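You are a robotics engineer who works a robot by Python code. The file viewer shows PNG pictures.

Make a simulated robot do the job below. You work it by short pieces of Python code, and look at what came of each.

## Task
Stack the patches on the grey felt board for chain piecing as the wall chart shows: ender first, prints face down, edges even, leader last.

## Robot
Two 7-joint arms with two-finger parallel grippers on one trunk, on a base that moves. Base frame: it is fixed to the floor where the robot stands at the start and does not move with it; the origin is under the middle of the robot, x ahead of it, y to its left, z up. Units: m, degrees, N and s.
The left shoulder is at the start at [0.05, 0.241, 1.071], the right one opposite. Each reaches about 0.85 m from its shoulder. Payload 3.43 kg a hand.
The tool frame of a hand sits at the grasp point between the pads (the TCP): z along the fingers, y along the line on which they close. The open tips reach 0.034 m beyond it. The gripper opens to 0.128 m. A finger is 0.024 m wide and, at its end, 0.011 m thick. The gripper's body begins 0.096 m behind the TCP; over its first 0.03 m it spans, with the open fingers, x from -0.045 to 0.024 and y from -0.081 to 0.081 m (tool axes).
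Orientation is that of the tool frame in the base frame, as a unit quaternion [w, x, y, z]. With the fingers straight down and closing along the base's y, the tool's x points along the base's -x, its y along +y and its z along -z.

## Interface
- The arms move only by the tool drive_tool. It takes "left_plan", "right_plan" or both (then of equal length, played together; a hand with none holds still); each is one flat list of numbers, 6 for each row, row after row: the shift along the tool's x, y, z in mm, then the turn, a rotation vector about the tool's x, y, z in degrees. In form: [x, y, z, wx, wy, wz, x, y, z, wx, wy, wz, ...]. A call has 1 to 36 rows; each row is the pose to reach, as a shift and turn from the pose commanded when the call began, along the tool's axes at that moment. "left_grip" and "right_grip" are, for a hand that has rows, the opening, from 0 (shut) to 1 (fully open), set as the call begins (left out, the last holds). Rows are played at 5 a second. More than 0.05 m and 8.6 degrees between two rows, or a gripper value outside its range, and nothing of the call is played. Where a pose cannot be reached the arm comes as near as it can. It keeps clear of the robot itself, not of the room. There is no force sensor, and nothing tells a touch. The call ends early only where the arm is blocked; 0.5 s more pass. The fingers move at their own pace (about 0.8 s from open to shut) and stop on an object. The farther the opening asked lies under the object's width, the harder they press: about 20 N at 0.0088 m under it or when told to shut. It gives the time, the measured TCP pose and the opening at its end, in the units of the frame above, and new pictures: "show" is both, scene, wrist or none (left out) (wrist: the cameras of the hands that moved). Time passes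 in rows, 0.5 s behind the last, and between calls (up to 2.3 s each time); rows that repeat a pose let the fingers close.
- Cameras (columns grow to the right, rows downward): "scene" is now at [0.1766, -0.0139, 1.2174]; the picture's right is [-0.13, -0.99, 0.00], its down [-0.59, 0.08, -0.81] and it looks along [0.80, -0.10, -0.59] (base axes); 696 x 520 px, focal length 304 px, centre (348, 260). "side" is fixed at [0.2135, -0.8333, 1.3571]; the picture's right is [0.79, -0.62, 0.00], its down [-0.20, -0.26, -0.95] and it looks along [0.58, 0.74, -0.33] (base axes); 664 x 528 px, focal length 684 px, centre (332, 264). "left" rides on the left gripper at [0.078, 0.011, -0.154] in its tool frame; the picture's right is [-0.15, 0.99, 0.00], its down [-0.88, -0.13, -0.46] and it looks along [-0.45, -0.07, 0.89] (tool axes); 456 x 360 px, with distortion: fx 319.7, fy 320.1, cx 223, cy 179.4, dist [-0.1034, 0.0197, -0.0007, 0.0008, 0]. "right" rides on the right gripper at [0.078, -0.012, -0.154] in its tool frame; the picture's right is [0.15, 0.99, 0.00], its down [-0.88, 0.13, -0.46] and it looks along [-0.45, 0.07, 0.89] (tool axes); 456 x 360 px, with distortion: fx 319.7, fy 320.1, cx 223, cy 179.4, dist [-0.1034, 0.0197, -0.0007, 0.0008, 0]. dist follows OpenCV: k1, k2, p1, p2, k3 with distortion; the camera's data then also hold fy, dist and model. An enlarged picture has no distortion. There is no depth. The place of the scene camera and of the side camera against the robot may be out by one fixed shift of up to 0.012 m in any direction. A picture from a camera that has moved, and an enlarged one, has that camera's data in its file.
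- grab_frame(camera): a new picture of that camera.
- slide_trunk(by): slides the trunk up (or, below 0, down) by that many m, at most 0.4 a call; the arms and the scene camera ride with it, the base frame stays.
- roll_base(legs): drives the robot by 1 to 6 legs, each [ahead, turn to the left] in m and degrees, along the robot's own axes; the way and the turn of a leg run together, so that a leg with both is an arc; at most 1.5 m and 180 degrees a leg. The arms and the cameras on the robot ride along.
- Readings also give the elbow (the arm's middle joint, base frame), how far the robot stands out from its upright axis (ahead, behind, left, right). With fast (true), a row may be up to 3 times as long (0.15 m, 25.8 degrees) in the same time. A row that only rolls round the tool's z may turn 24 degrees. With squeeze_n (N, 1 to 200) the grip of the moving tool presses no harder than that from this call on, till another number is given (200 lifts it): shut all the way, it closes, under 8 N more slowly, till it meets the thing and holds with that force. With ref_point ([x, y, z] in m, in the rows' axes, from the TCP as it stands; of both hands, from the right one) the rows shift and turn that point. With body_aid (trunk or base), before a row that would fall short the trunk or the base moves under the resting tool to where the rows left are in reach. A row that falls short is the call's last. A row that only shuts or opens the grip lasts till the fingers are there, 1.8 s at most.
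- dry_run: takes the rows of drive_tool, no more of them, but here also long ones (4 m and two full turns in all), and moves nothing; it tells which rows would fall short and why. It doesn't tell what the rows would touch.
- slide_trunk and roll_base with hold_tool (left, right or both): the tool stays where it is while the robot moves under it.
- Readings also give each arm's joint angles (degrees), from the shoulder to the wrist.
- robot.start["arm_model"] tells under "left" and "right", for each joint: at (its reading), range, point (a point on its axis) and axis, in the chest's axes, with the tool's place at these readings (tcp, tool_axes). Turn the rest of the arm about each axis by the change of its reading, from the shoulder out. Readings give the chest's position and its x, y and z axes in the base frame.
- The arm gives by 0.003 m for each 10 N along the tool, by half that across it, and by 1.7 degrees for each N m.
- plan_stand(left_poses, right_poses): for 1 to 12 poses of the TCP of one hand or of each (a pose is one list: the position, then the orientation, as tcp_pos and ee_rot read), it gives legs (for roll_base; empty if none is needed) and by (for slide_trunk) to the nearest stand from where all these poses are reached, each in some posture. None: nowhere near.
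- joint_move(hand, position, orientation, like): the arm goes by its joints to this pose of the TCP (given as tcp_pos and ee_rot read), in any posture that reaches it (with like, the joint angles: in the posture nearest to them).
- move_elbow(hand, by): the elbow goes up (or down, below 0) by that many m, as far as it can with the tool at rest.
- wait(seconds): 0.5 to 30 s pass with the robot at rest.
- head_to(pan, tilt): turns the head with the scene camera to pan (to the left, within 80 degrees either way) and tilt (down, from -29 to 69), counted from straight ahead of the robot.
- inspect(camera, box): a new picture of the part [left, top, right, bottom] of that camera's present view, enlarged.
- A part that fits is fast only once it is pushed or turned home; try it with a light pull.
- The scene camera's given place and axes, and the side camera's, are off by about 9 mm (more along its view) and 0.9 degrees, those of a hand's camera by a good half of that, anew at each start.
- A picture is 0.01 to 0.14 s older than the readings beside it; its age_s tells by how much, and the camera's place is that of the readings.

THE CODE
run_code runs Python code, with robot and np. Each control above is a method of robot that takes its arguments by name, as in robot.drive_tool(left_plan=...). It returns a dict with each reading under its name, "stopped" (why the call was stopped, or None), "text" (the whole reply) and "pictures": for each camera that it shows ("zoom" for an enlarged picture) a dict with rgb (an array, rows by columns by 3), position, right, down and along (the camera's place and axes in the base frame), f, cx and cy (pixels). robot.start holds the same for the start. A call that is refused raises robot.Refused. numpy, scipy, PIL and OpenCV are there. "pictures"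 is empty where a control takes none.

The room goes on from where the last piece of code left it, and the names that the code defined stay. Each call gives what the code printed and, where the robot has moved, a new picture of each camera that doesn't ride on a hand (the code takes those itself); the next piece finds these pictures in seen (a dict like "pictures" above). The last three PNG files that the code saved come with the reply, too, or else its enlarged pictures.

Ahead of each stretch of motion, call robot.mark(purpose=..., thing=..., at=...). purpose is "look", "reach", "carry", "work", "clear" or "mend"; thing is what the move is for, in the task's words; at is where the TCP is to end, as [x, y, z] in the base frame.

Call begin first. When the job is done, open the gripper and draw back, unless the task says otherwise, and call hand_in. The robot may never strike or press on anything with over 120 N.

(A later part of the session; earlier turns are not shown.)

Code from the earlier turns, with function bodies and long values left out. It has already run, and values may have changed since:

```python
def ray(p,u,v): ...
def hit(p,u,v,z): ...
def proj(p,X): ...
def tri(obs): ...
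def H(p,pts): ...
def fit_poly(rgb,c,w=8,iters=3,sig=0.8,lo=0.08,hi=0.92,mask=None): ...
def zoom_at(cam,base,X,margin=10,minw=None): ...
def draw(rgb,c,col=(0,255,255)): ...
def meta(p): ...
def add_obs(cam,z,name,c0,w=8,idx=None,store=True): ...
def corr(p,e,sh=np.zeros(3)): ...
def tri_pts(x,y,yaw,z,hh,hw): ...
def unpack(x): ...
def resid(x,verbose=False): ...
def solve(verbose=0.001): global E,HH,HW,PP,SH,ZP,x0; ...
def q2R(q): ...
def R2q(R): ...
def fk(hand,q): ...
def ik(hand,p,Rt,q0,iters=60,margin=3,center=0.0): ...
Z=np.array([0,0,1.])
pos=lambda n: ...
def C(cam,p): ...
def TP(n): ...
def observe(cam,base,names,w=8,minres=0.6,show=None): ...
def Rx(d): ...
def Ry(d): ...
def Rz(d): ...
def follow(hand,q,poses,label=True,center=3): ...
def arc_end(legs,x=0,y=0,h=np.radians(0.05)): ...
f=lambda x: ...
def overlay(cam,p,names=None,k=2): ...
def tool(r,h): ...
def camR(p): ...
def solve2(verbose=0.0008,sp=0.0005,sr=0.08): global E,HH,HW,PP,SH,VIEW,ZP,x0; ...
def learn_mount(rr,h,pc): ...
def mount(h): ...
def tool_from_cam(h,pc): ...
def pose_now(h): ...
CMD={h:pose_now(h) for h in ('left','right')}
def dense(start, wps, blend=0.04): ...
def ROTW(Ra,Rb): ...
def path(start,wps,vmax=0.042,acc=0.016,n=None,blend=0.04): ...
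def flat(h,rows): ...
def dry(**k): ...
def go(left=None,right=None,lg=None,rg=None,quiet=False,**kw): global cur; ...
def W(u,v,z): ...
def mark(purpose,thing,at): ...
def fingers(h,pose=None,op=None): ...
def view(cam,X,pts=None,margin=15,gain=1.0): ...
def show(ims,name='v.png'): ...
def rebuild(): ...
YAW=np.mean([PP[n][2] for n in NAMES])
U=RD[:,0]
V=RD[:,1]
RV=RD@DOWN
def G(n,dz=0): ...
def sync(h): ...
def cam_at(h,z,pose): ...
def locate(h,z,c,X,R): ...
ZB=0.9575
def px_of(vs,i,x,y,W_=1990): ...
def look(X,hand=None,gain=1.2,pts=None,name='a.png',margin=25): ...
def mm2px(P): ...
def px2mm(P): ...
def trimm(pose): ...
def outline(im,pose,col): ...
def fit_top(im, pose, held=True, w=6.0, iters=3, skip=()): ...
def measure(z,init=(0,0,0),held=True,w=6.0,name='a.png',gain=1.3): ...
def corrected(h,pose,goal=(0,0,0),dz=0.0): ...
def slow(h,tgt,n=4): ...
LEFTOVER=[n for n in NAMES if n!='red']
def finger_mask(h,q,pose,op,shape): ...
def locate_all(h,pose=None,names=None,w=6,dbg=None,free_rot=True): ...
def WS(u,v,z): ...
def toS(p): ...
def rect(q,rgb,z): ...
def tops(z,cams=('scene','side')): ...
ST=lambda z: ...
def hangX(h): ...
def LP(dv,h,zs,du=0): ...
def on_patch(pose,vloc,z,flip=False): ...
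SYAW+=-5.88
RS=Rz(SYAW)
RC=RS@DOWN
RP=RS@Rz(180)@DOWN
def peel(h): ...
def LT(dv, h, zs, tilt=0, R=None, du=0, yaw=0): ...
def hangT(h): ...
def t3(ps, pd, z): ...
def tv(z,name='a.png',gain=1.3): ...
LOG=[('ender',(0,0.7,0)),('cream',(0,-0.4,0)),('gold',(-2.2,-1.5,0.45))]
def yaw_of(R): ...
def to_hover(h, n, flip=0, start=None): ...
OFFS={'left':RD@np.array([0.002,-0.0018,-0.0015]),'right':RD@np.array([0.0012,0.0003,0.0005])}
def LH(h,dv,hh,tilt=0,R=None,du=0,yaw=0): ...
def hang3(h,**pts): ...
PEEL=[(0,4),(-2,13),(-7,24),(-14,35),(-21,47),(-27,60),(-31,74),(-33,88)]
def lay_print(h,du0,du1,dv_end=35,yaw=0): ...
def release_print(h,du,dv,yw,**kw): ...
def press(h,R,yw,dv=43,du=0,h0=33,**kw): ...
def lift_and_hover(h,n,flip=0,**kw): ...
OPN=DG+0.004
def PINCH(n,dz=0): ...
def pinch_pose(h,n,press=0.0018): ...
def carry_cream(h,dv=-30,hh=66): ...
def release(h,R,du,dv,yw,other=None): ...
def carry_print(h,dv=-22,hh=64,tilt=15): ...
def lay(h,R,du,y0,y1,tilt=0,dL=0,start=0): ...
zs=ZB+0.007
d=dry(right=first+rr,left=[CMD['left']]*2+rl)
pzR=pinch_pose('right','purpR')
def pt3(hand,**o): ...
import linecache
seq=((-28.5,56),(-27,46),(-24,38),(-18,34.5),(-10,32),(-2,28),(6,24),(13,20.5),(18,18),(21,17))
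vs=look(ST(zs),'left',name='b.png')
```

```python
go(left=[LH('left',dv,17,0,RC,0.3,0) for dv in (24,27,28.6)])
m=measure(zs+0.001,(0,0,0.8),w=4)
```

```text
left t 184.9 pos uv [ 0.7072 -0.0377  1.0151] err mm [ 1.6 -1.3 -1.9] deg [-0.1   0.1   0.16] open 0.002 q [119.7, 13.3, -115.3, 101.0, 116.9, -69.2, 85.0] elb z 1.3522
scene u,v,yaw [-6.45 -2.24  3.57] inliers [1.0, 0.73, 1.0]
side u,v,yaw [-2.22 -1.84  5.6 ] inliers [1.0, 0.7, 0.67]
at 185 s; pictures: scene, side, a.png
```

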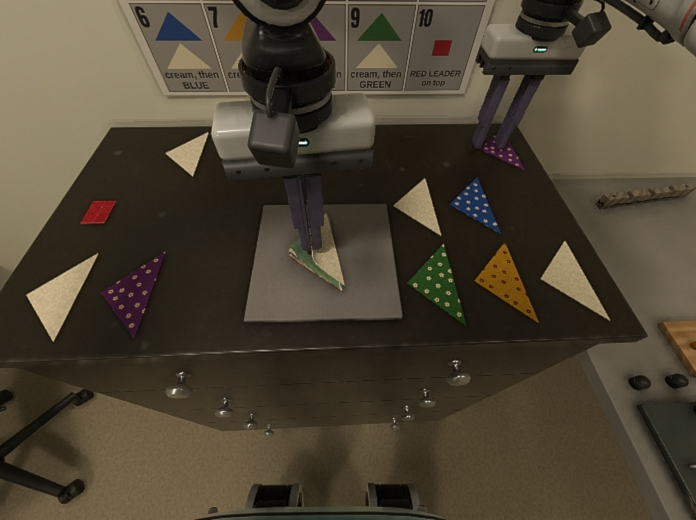

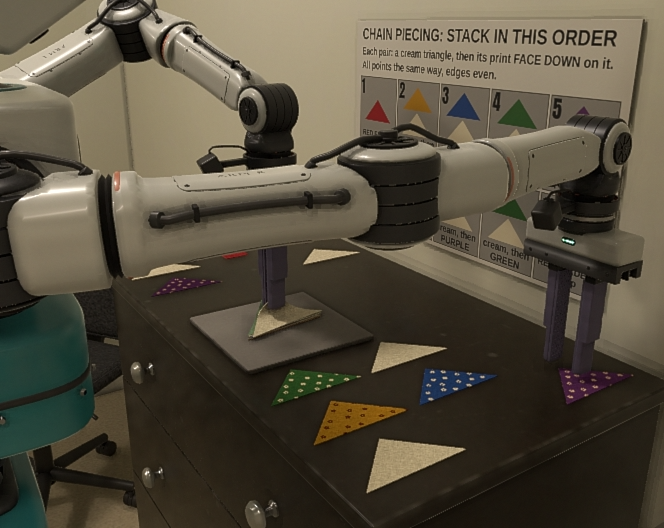

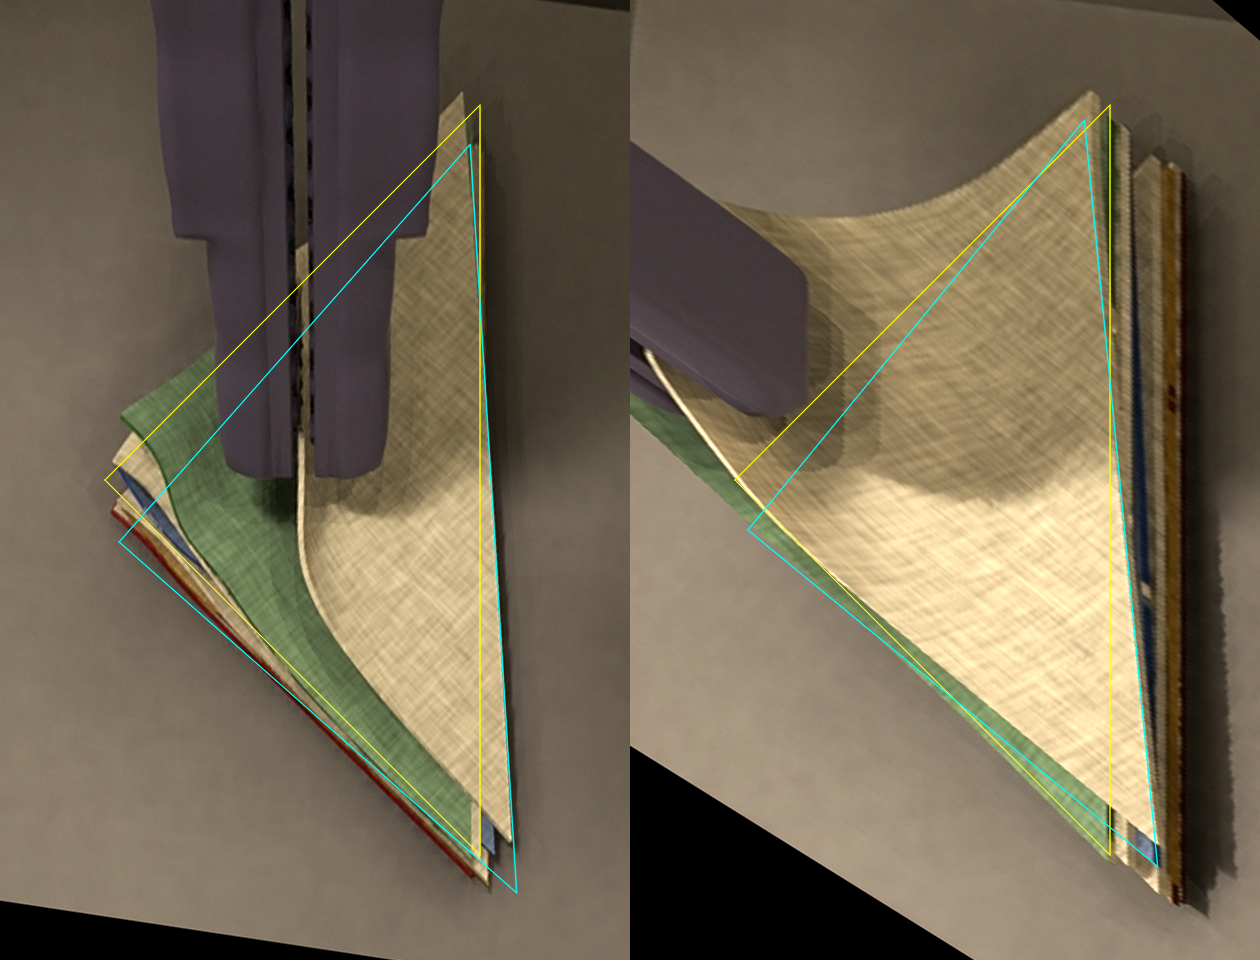

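```python
go(left=[LH('left',28.6,17,0,RC,0.3,y) for y in (-2.5,-5,-7)])
tv(zs+0.001)
```

```text
left t 185.9 pos uv [ 0.7072 -0.0382  1.0154] err mm [ 1.6 -1.8 -1.6] deg [-0.01  0.14  0.14] open 0.002 q [118.7, 13.8, -114.2, 101.0, 115.9, -70.2, 78.5] elb z 1.3482
at 186 s; pictures: scene, side, a.png
```

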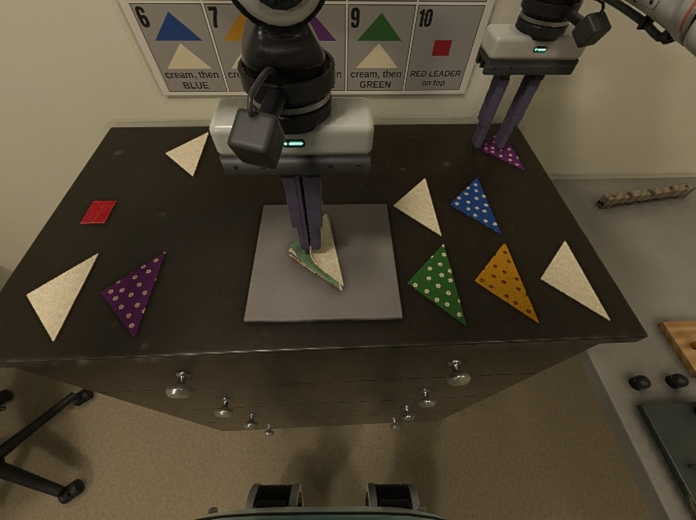

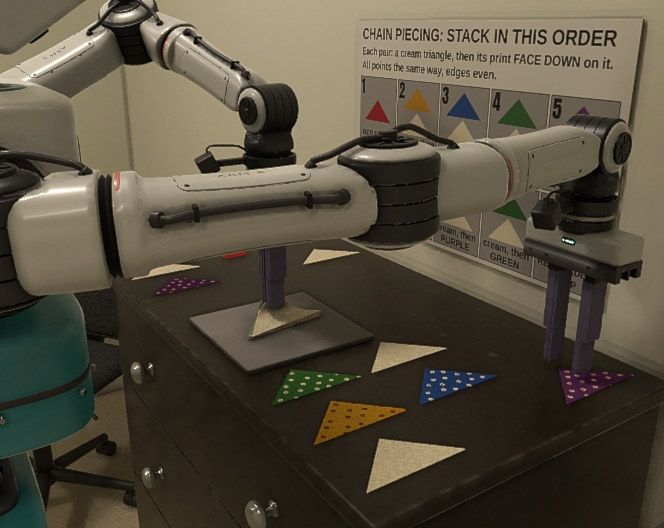

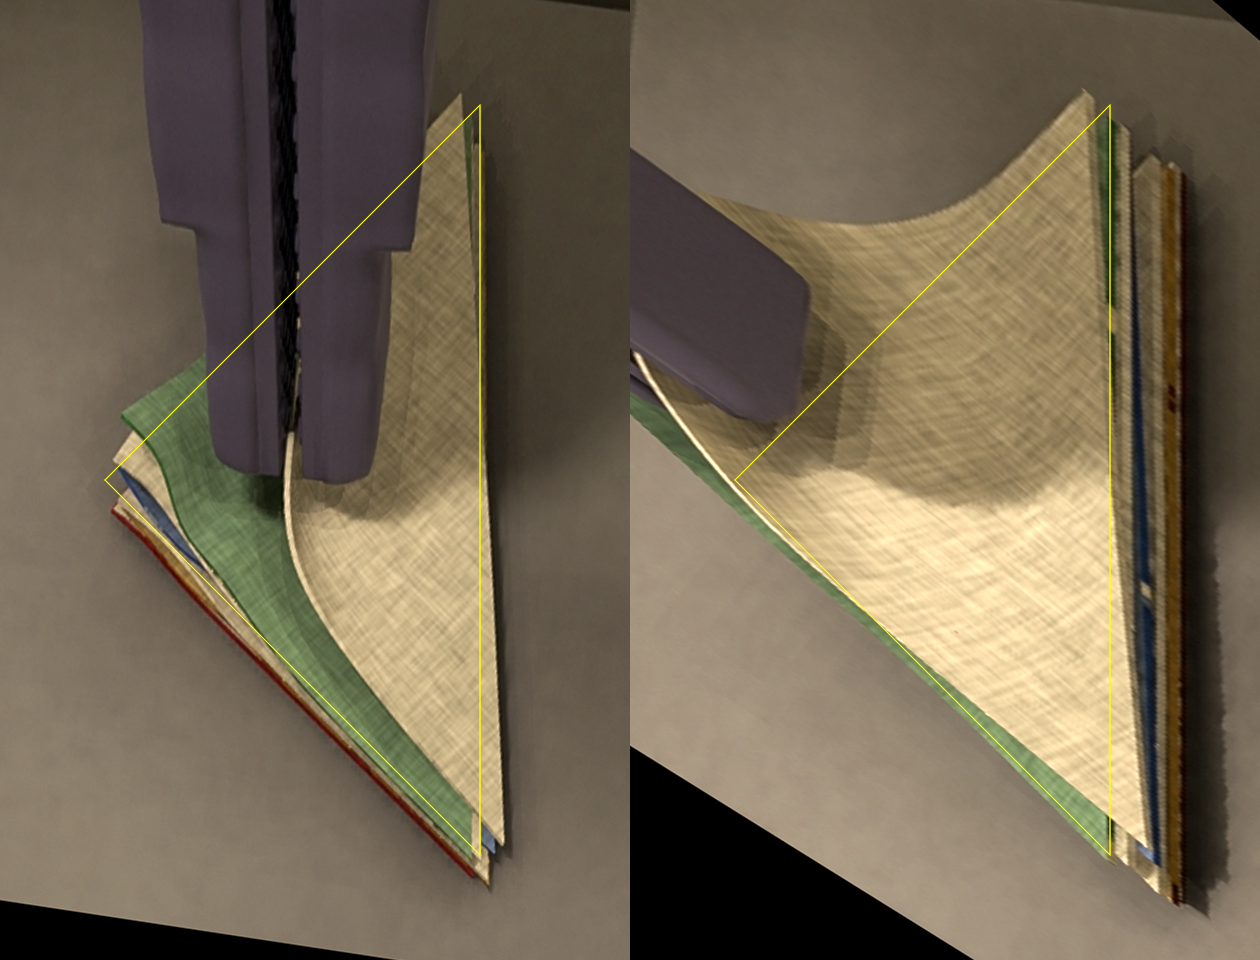

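```python
go(left=[LH('left',dv,hh,0,RC,du,-7) for dv,hh,du in ((29.2,15.5,1.0),(30.0,14,1.7))])
tv(zs+0.001)
```

```text
left t 186.5 pos uv [ 0.708  -0.0367  1.0127] err mm [ 1.1 -1.9 -1.3] deg [-0.    0.01  0.21] open 0.002 q [118.4, 13.9, -114.4, 101.1, 115.6, -69.9, 78.5] elb z 1.3443
at 187 s; pictures: scene, side, a.png
```

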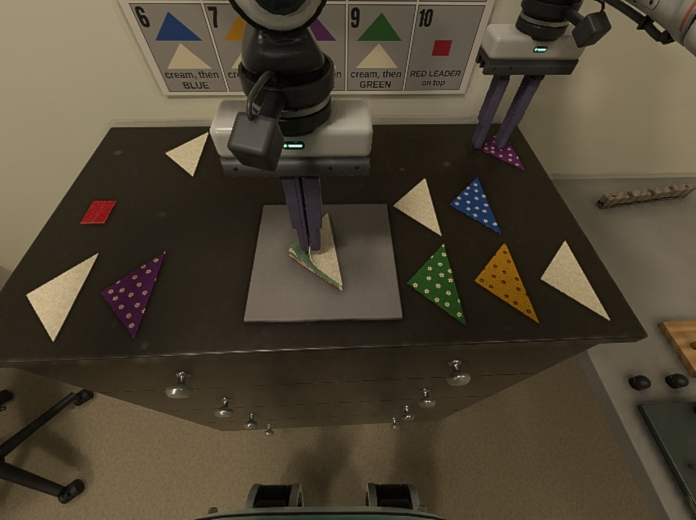

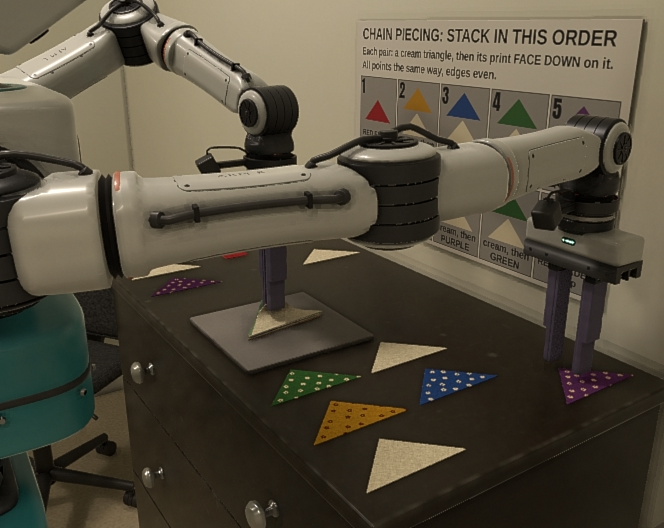

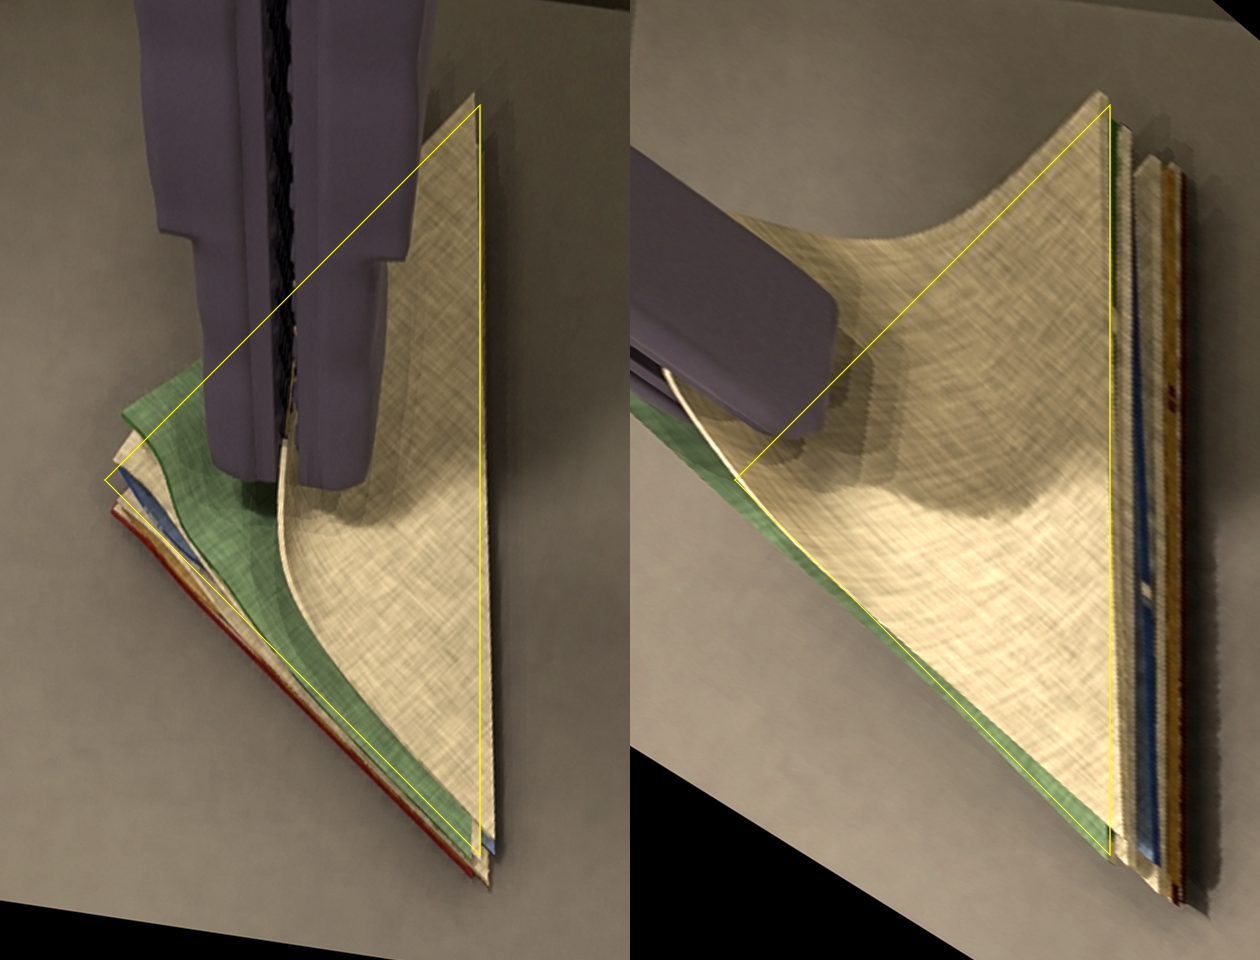

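```python
def release(h,R,du,dv,yw,other=None,op=0.036):
    p,R_=CMD[h]
    rows=[(p,R_),(p+Z*0.002,R_),LH(h,dv+2,25,0,R,du,yw),LH(h,dv+5,41,0,R,du,yw)]
    kw={h:rows,('lg' if h=='left' else 'rg'):op}
    if other is not None:
        o='right' if h=='left' else 'left'; kw[o]=path(CMD[o],[(other,RV)],n=4); kw['rg' if h=='left' else 'lg']=OPN
    go(**kw)
d=dry(right=path(CMD['right'],[(pzR,RV)],n=4)+[(pzR+V*dv/1000+Z*(hh+2)/1000,RV) for dv,hh in PEEL]); assert 'every row' in d['text']
mark('clear','cream triangle of pair 5',LH('left',35,41,0,RC)[0])
release('left',RC,1.7,30,-7,other=pzR)
zs=ZB+0.008
tv(zs,'b.png'); vs=look(ST(zs),'left')
```

```text
right hand would fall short: row 8, 9, 10, 11, 12 (row 8: joint 7 at its end (1 is at the shoulder); short by 0.014 m and 0.0 degrees; no clear posture reaches the last pose from here; it does with the base 0.1 m ahead and 0.0 to the left; it does with the tool turned by [-1.0, -15.0, 0.0] degrees about the base axes; with body_aid the robot looks for a place from which the rows are in reach)
Traceback (most recent call last):
  File "code111", line 8, in <module>
    d=dry(right=path(CMD['right'],[(pzR,RV)],n=4)+[(pzR+V*dv/1000+Z*(hh+2)/1000,RV) for dv,hh in PEEL]); assert 'every row' in d['text']
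                                                                                                                ^^^^^^^^^^^^^^^^^^^^^^^^
AssertionError
at 187 s; pictures: scene, side
```

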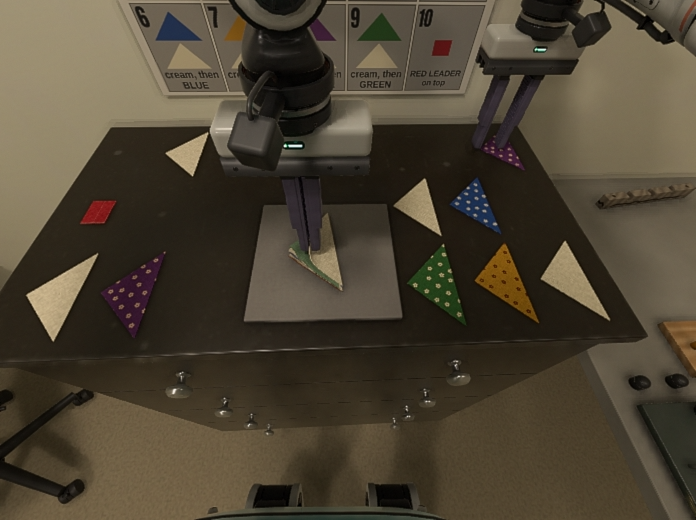

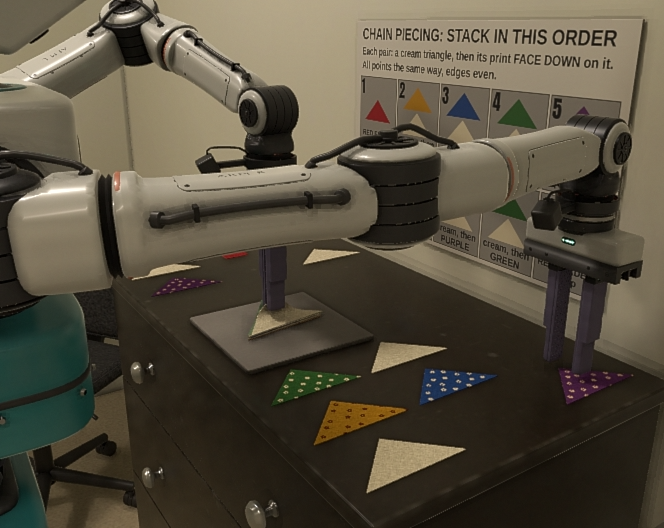

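```python
def peel_far(p):
    return [(p+V*dv/1000+Z*(hh+2)/1000-U*du/1000,Rz(-y)@RV) for (dv,hh),du,y in zip(PEEL,(0,0,0.5,2,4,8,14,22),(0,0,1,2.5,4.5,7,10,14))]
d=dry(right=path(CMD['right'],[(pzR,RV)],n=4)+peel_far(pzR))
def carry_print_far(p,dv=-22,hh=64,tilt=15):
    h='right'; sgn=-1; rows=peel_far(p)[:-1]; e=rows[-1]; dy=SYAW-np.degrees(YAW)+180*sgn
    end=LH(h,dv,hh,tilt,RP); zc=zs+0.034+0.075
    m1=e[0]-U*0.07+V*0.01; m1[2]=zc
    m3=LH(h,dv-10,72,tilt*0.85,RP,yaw=16); m2=(m1+m3[0])/2; m2[2]=zc
    return rows+path(e,[(m1,Rz(-26)@RV,0.04),(m2,RS@Rx(-tilt*0.35)@RS.T@Rz(dy/2-5)@RV,0.04),(m3[0],m3[1],0.04),end],vmax=0.047,acc=0.025)
r_=carry_print_far(pzR); print(len(r_))
d=dry(right=[(pzR,RV)]+r_[:22])
```

```text
every row is in reach
29
every row is in reach
at 187 s; pictures: scene, side
```

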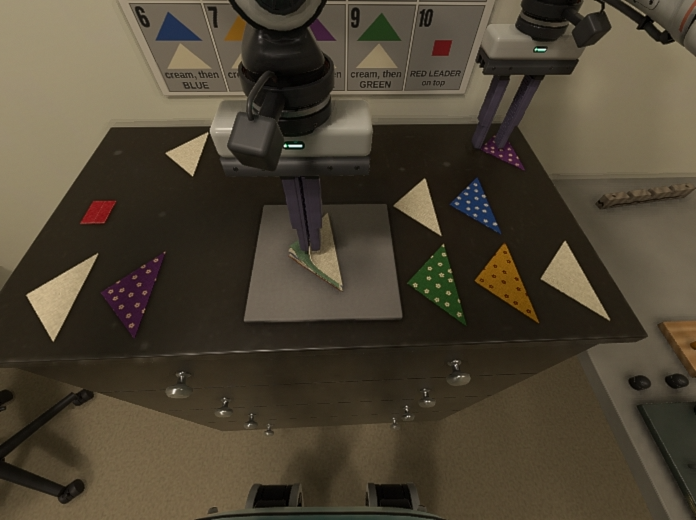

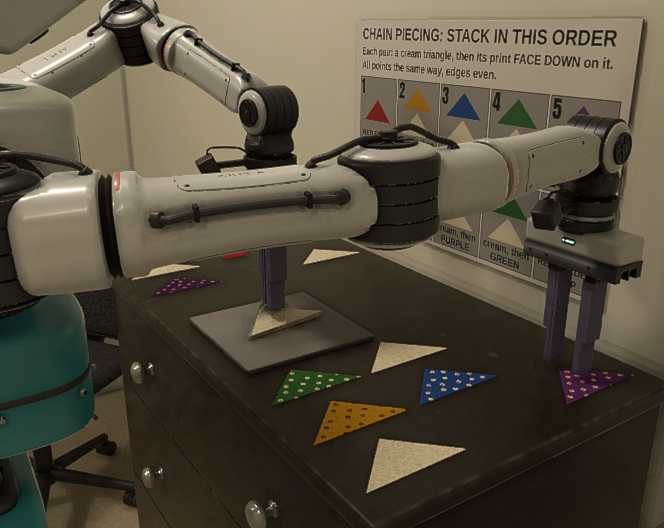

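```python
mark('clear','cream triangle of pair 5',LH('left',35,41,0,RC)[0])
release('left',RC,1.7,30,-7,other=pzR)
zs=ZB+0.008
tv(zs,'b.png'); vs=look(ST(zs),'left')
show([view('right',np.array([*TP('purpR')]),None,gain=1.5,margin=20)[1],view('side',np.array([*TP('purpR')]),None,gain=1.5,margin=20)[1]],'c.png')
```

```text
left t 187.9 pos uv [ 0.7076 -0.0317  1.0412] err mm [ 1.3 -1.8  0.2] deg [-0.03  0.08  0.03] open 0.0358 q [120.5, 15.4, -112.2, 100.9, 117.7, -73.1, 77.4] elb z 1.3568
right t 187.9 pos uv [ 0.9412 -0.353   0.9852] err mm [1.4 0.2 3.4] deg [-0.37 -0.39 -0.15] open 0.0307 q [91.6, 17.4, -90.8, 27.7, -89.4, 90.9, -171.8] elb z 1.2154
at 188 s; pictures: scene, side, b.png, a.png, c.png
```

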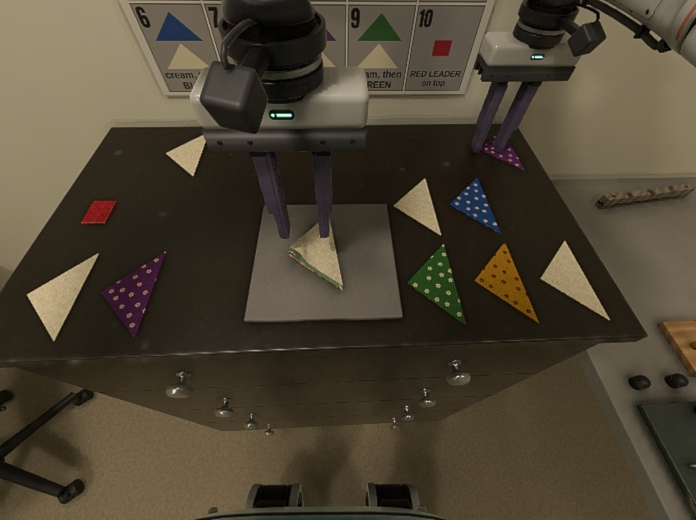

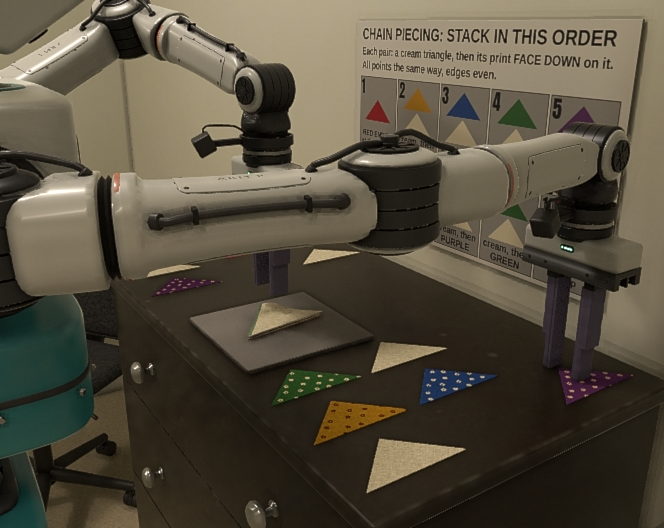

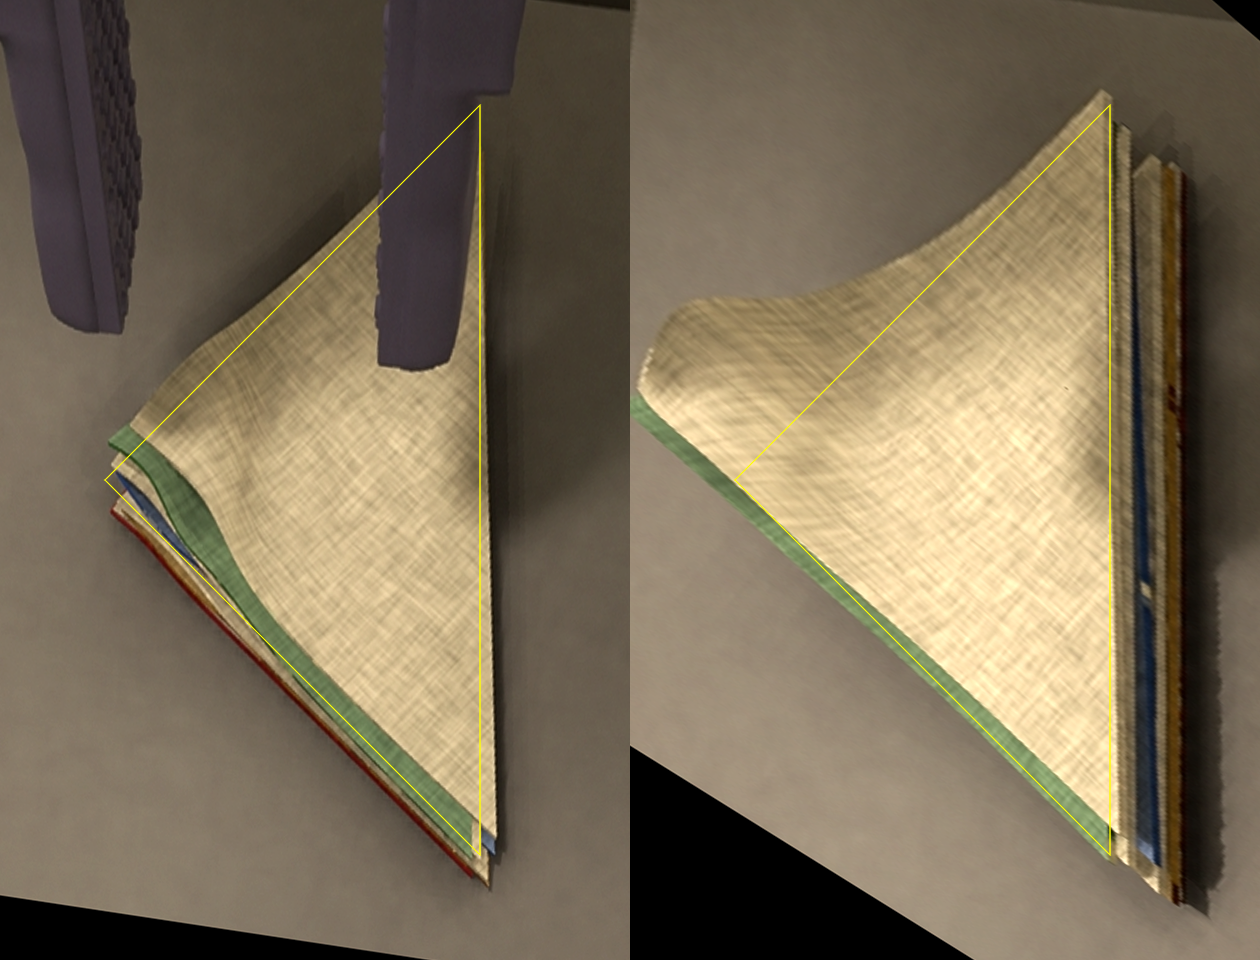

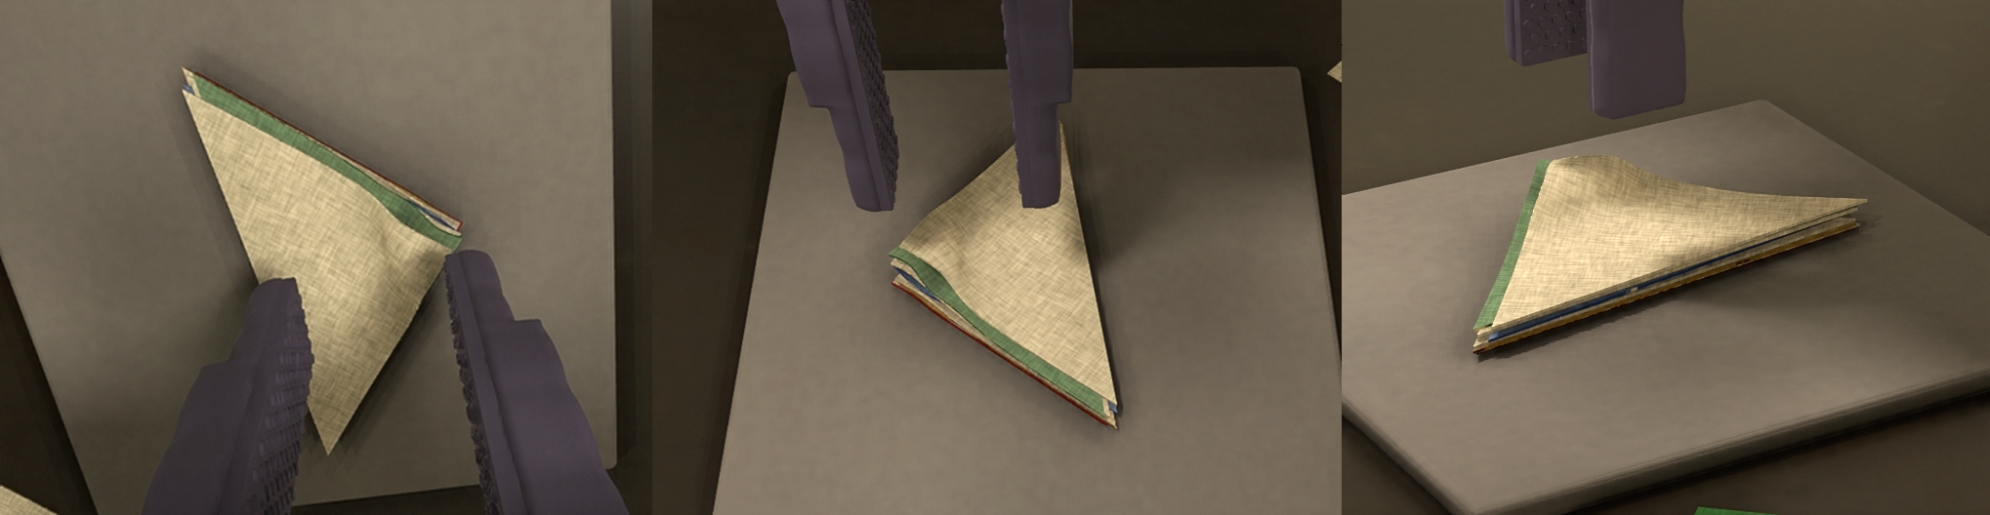

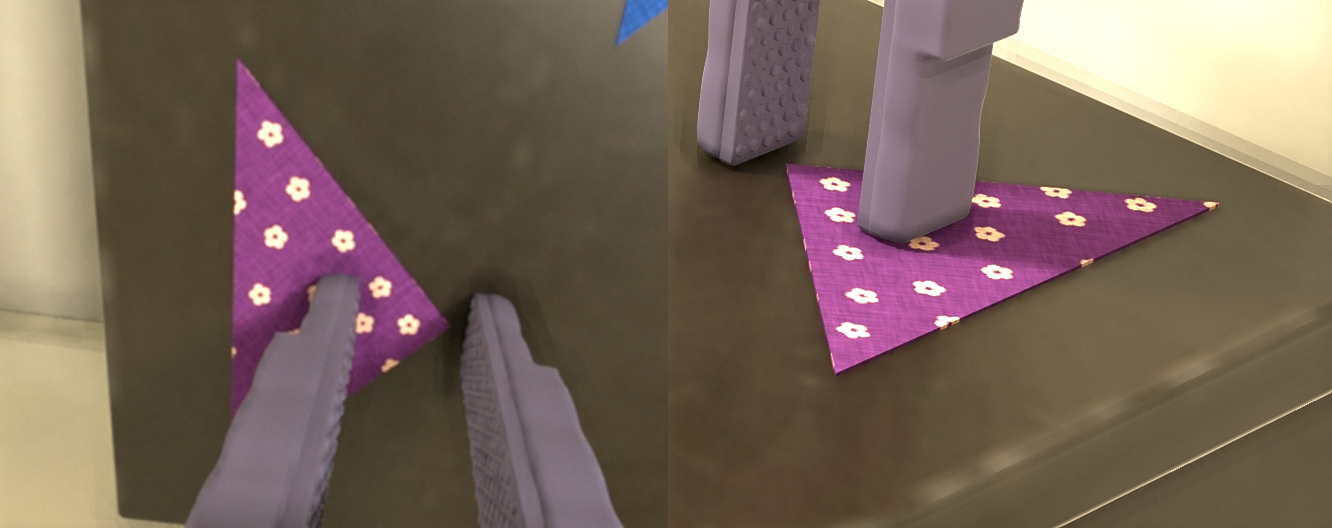

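```python
LOG.append(('cream',(1.8,-0.8,1.3)))
rl=to_hover('left','cL3'); d=dry(left=rl); assert 'every row' in d['text']
mark('reach','cream triangle of pair 6',PINCH('cL3'))
go(left=rl,right=[(pzR,RV)],lg=OPN,rg=0.0)
LEFTOVER.remove('purpR')
X=np.array([*TP('purpR')]); show([view('right',X,None,gain=1.5,margin=20)[1],view('side',X,None,gain=1.5,margin=20)[1]],'c.png')
```

```text
every row is in reach
left t 190.9 pos uv [0.9423 0.2156 0.9948] err mm [ 1.4 -1.6  1.2] deg [ 0.09 -0.16  0.03] open 0.0309 q [102.6, 23.6, -118.4, 43.8, 114.7, -82.8, 18.0] elb z 1.2581
right t 190.9 pos uv [ 0.9421 -0.3525  0.9863] err mm [2.4 0.7 4.5] deg [ 0.03 -0.06 -0.28] open 0.002 q [91.7, 16.6, -90.7, 25.7, -89.1, 91.3, -172.9] elb z 1.214
at 191 s; pictures: scene, side, c.png
```

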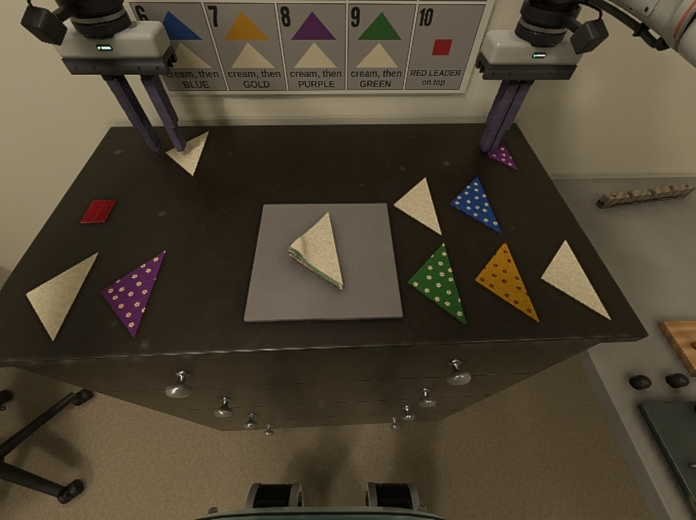

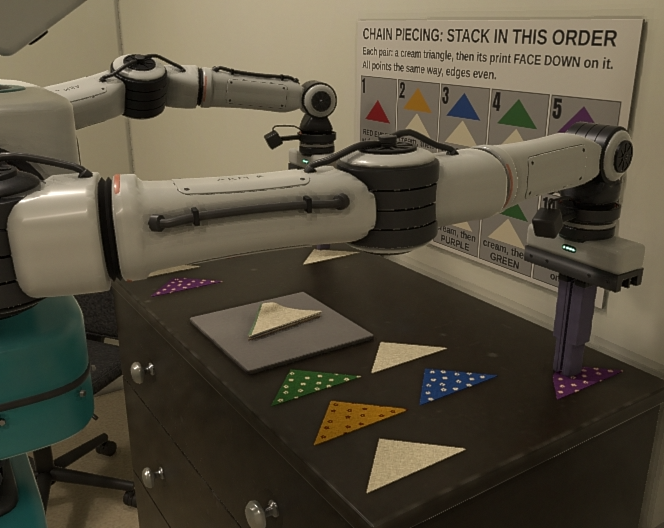

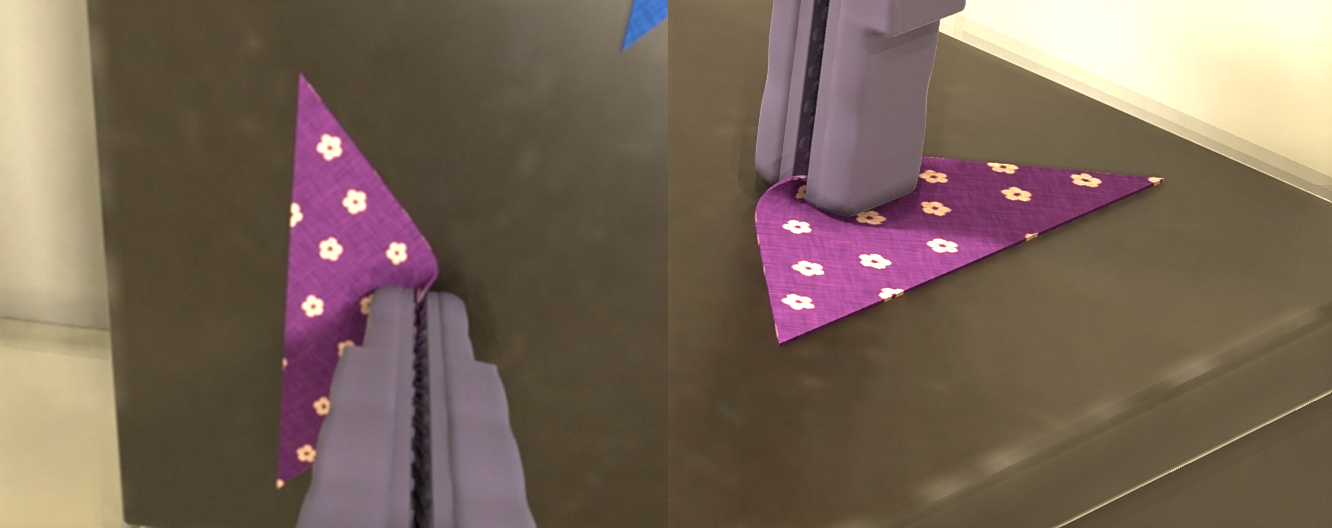

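```python
pzL=pinch_pose('left','cL3')
rr=carry_print_far(CMD['right'][0]); d=dry(right=rr); assert 'every row' in d['text']
mark('carry','purple print of pair 5',rr[-1][0])
go(right=rr)
vs=look(hangT('right'),'right',margin=10,gain=1.4)
```

```text
left true-cmd mm [ 1.48  0.45 -0.5 ] deg [ 0.   -0.   -0.01] n 48 med px 0.06
every row is in reach
right t 197.6 pos uv [ 0.7115 -0.0771  1.0628] err mm [0.7 3.  1. ] deg [0.24 0.04 0.11] open 0.002 q [109.4, 5.8, -96.7, 90.1, -74.9, 99.8, 73.3] elb z 1.3048
at 198 s; pictures: scene, side, a.png
```

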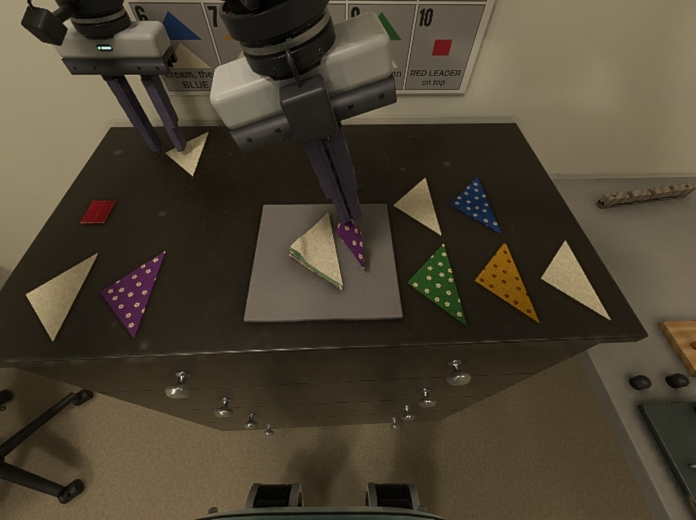

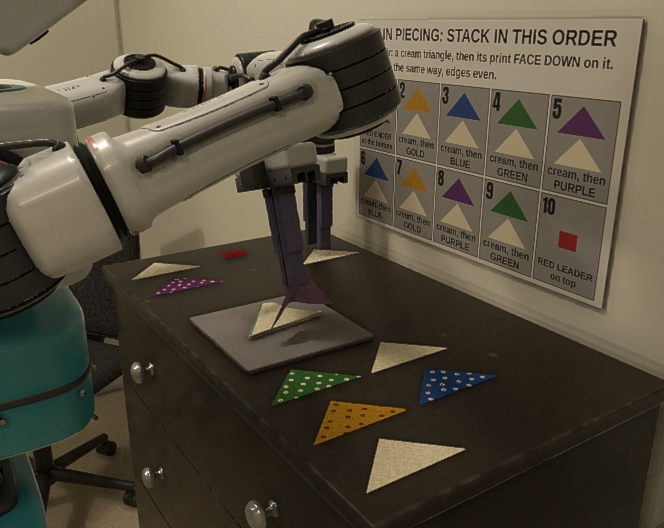

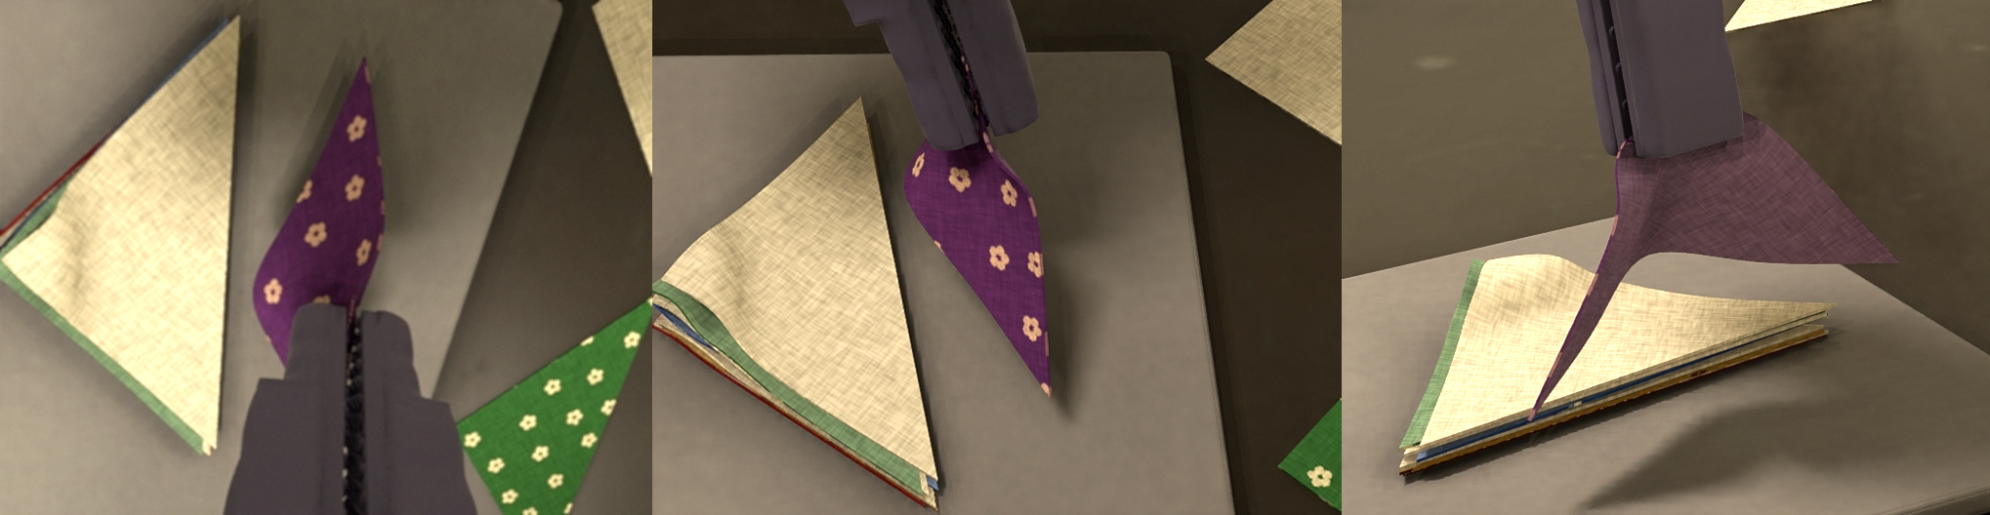

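```python
hang3('right',near={'s':(1049,399),'d':(1531,421),'h':(364,58)},mid={'s':(904,188),'h':(253,295)},mid2={'s':(937,243),'h':(303,190)},far={'d':(1898,263)},sh={'s':(1032,200),'h':(383,240)})
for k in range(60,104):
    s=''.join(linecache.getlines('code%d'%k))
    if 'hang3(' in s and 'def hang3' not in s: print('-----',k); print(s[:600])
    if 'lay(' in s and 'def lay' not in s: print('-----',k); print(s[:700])
```

```text
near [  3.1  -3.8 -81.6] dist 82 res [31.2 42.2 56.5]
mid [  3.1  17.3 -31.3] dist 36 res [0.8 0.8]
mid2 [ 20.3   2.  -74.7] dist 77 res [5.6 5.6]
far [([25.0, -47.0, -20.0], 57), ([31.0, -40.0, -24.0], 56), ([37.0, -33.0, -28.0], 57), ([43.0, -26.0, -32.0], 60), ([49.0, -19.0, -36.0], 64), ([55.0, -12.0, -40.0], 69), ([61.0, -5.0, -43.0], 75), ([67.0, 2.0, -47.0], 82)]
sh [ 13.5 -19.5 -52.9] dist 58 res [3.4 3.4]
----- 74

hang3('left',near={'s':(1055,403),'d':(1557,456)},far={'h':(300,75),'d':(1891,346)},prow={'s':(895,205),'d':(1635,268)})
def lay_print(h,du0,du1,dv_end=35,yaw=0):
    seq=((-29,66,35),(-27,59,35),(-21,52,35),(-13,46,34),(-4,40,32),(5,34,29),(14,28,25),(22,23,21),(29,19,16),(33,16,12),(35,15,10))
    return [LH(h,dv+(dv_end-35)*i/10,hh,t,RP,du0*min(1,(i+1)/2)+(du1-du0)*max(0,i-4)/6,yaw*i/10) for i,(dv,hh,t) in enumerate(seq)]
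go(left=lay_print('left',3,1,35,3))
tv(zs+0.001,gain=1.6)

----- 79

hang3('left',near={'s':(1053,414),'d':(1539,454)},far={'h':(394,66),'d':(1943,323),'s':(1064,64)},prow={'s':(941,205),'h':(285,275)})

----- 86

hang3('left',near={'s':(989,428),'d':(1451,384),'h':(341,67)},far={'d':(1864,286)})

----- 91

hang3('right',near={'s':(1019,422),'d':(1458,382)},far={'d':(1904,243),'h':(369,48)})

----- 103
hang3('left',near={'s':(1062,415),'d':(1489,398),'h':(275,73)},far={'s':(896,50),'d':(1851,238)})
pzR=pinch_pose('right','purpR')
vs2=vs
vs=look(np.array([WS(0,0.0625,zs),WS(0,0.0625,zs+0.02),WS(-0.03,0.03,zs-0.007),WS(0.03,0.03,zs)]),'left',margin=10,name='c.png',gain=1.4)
at 198 s; pictures: none, as the robot has not moved
```

```python
hang3('right',near={'s':(1049,399),'d':(1531,421)},far={'d':(1898,263),'h':(364,58)})
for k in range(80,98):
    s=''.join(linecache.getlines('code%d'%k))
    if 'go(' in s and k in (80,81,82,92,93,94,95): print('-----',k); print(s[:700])
```

```text
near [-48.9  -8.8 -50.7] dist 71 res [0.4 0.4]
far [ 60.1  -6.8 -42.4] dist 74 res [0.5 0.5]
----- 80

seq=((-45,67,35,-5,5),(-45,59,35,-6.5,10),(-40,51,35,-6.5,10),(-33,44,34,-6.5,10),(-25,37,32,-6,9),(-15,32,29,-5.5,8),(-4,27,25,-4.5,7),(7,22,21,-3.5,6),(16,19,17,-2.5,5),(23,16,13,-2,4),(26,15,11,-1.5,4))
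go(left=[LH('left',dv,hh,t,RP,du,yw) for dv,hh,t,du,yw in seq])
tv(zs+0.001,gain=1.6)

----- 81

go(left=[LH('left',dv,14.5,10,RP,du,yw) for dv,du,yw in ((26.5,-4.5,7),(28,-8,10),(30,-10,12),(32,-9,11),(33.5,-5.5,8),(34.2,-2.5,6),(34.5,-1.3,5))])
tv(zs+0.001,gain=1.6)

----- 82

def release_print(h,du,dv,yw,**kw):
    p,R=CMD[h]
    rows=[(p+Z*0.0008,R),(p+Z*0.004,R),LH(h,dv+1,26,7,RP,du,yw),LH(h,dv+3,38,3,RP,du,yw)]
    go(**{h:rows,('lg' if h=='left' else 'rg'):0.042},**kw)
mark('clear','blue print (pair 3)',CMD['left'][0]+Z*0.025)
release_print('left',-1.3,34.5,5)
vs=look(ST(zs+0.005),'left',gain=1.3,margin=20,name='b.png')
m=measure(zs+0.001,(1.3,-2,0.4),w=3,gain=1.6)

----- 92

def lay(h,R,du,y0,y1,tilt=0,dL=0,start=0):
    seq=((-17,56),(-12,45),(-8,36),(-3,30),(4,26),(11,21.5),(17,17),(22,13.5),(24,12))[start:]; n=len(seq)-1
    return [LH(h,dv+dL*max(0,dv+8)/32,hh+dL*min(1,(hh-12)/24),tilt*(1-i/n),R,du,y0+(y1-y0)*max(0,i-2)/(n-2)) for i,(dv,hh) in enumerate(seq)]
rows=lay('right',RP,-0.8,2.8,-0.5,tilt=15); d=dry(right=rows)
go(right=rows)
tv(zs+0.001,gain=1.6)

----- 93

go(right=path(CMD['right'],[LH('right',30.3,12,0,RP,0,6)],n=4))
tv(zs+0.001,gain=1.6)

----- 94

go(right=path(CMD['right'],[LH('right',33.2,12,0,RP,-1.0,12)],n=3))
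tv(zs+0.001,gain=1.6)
at 198 s; pictures: none, as the robot has not moved
```

```python
seq=((-26,60,21),(-29,54,27),(-30,47,32),(-28,39,34),(-22,32.5,34),(-13,30.5,33),(-4,29,30),(4,26,25),(11,22.5,19),(17,18.5,13),(21,15.5,8),(23,14,5))
rows=[LH('right',dv,hh,t,RP,-0.8,min(4,1+i)) for i,(dv,hh,t) in enumerate(seq)]
d=dry(right=rows); assert 'every row' in d['text']
mark('carry','purple print of pair 5',LH('right',31,13,0,RP)[0])
go(right=rows)
tv(zs+0.001,gain=1.6); vs=look(ST(zs),'right',name='b.png',gain=1.4)
```

```text
every row is in reach
right t 200.7 pos uv [ 0.7061 -0.0412  1.0147] err mm [0.7 0.1 1.9] deg [-0.09 -0.19  0.12] open 0.002 q [108.2, 5.6, -102.2, 92.7, -73.8, 84.0, 70.9] elb z 1.2992
at 201 s; pictures: scene, side, a.png, b.png
```

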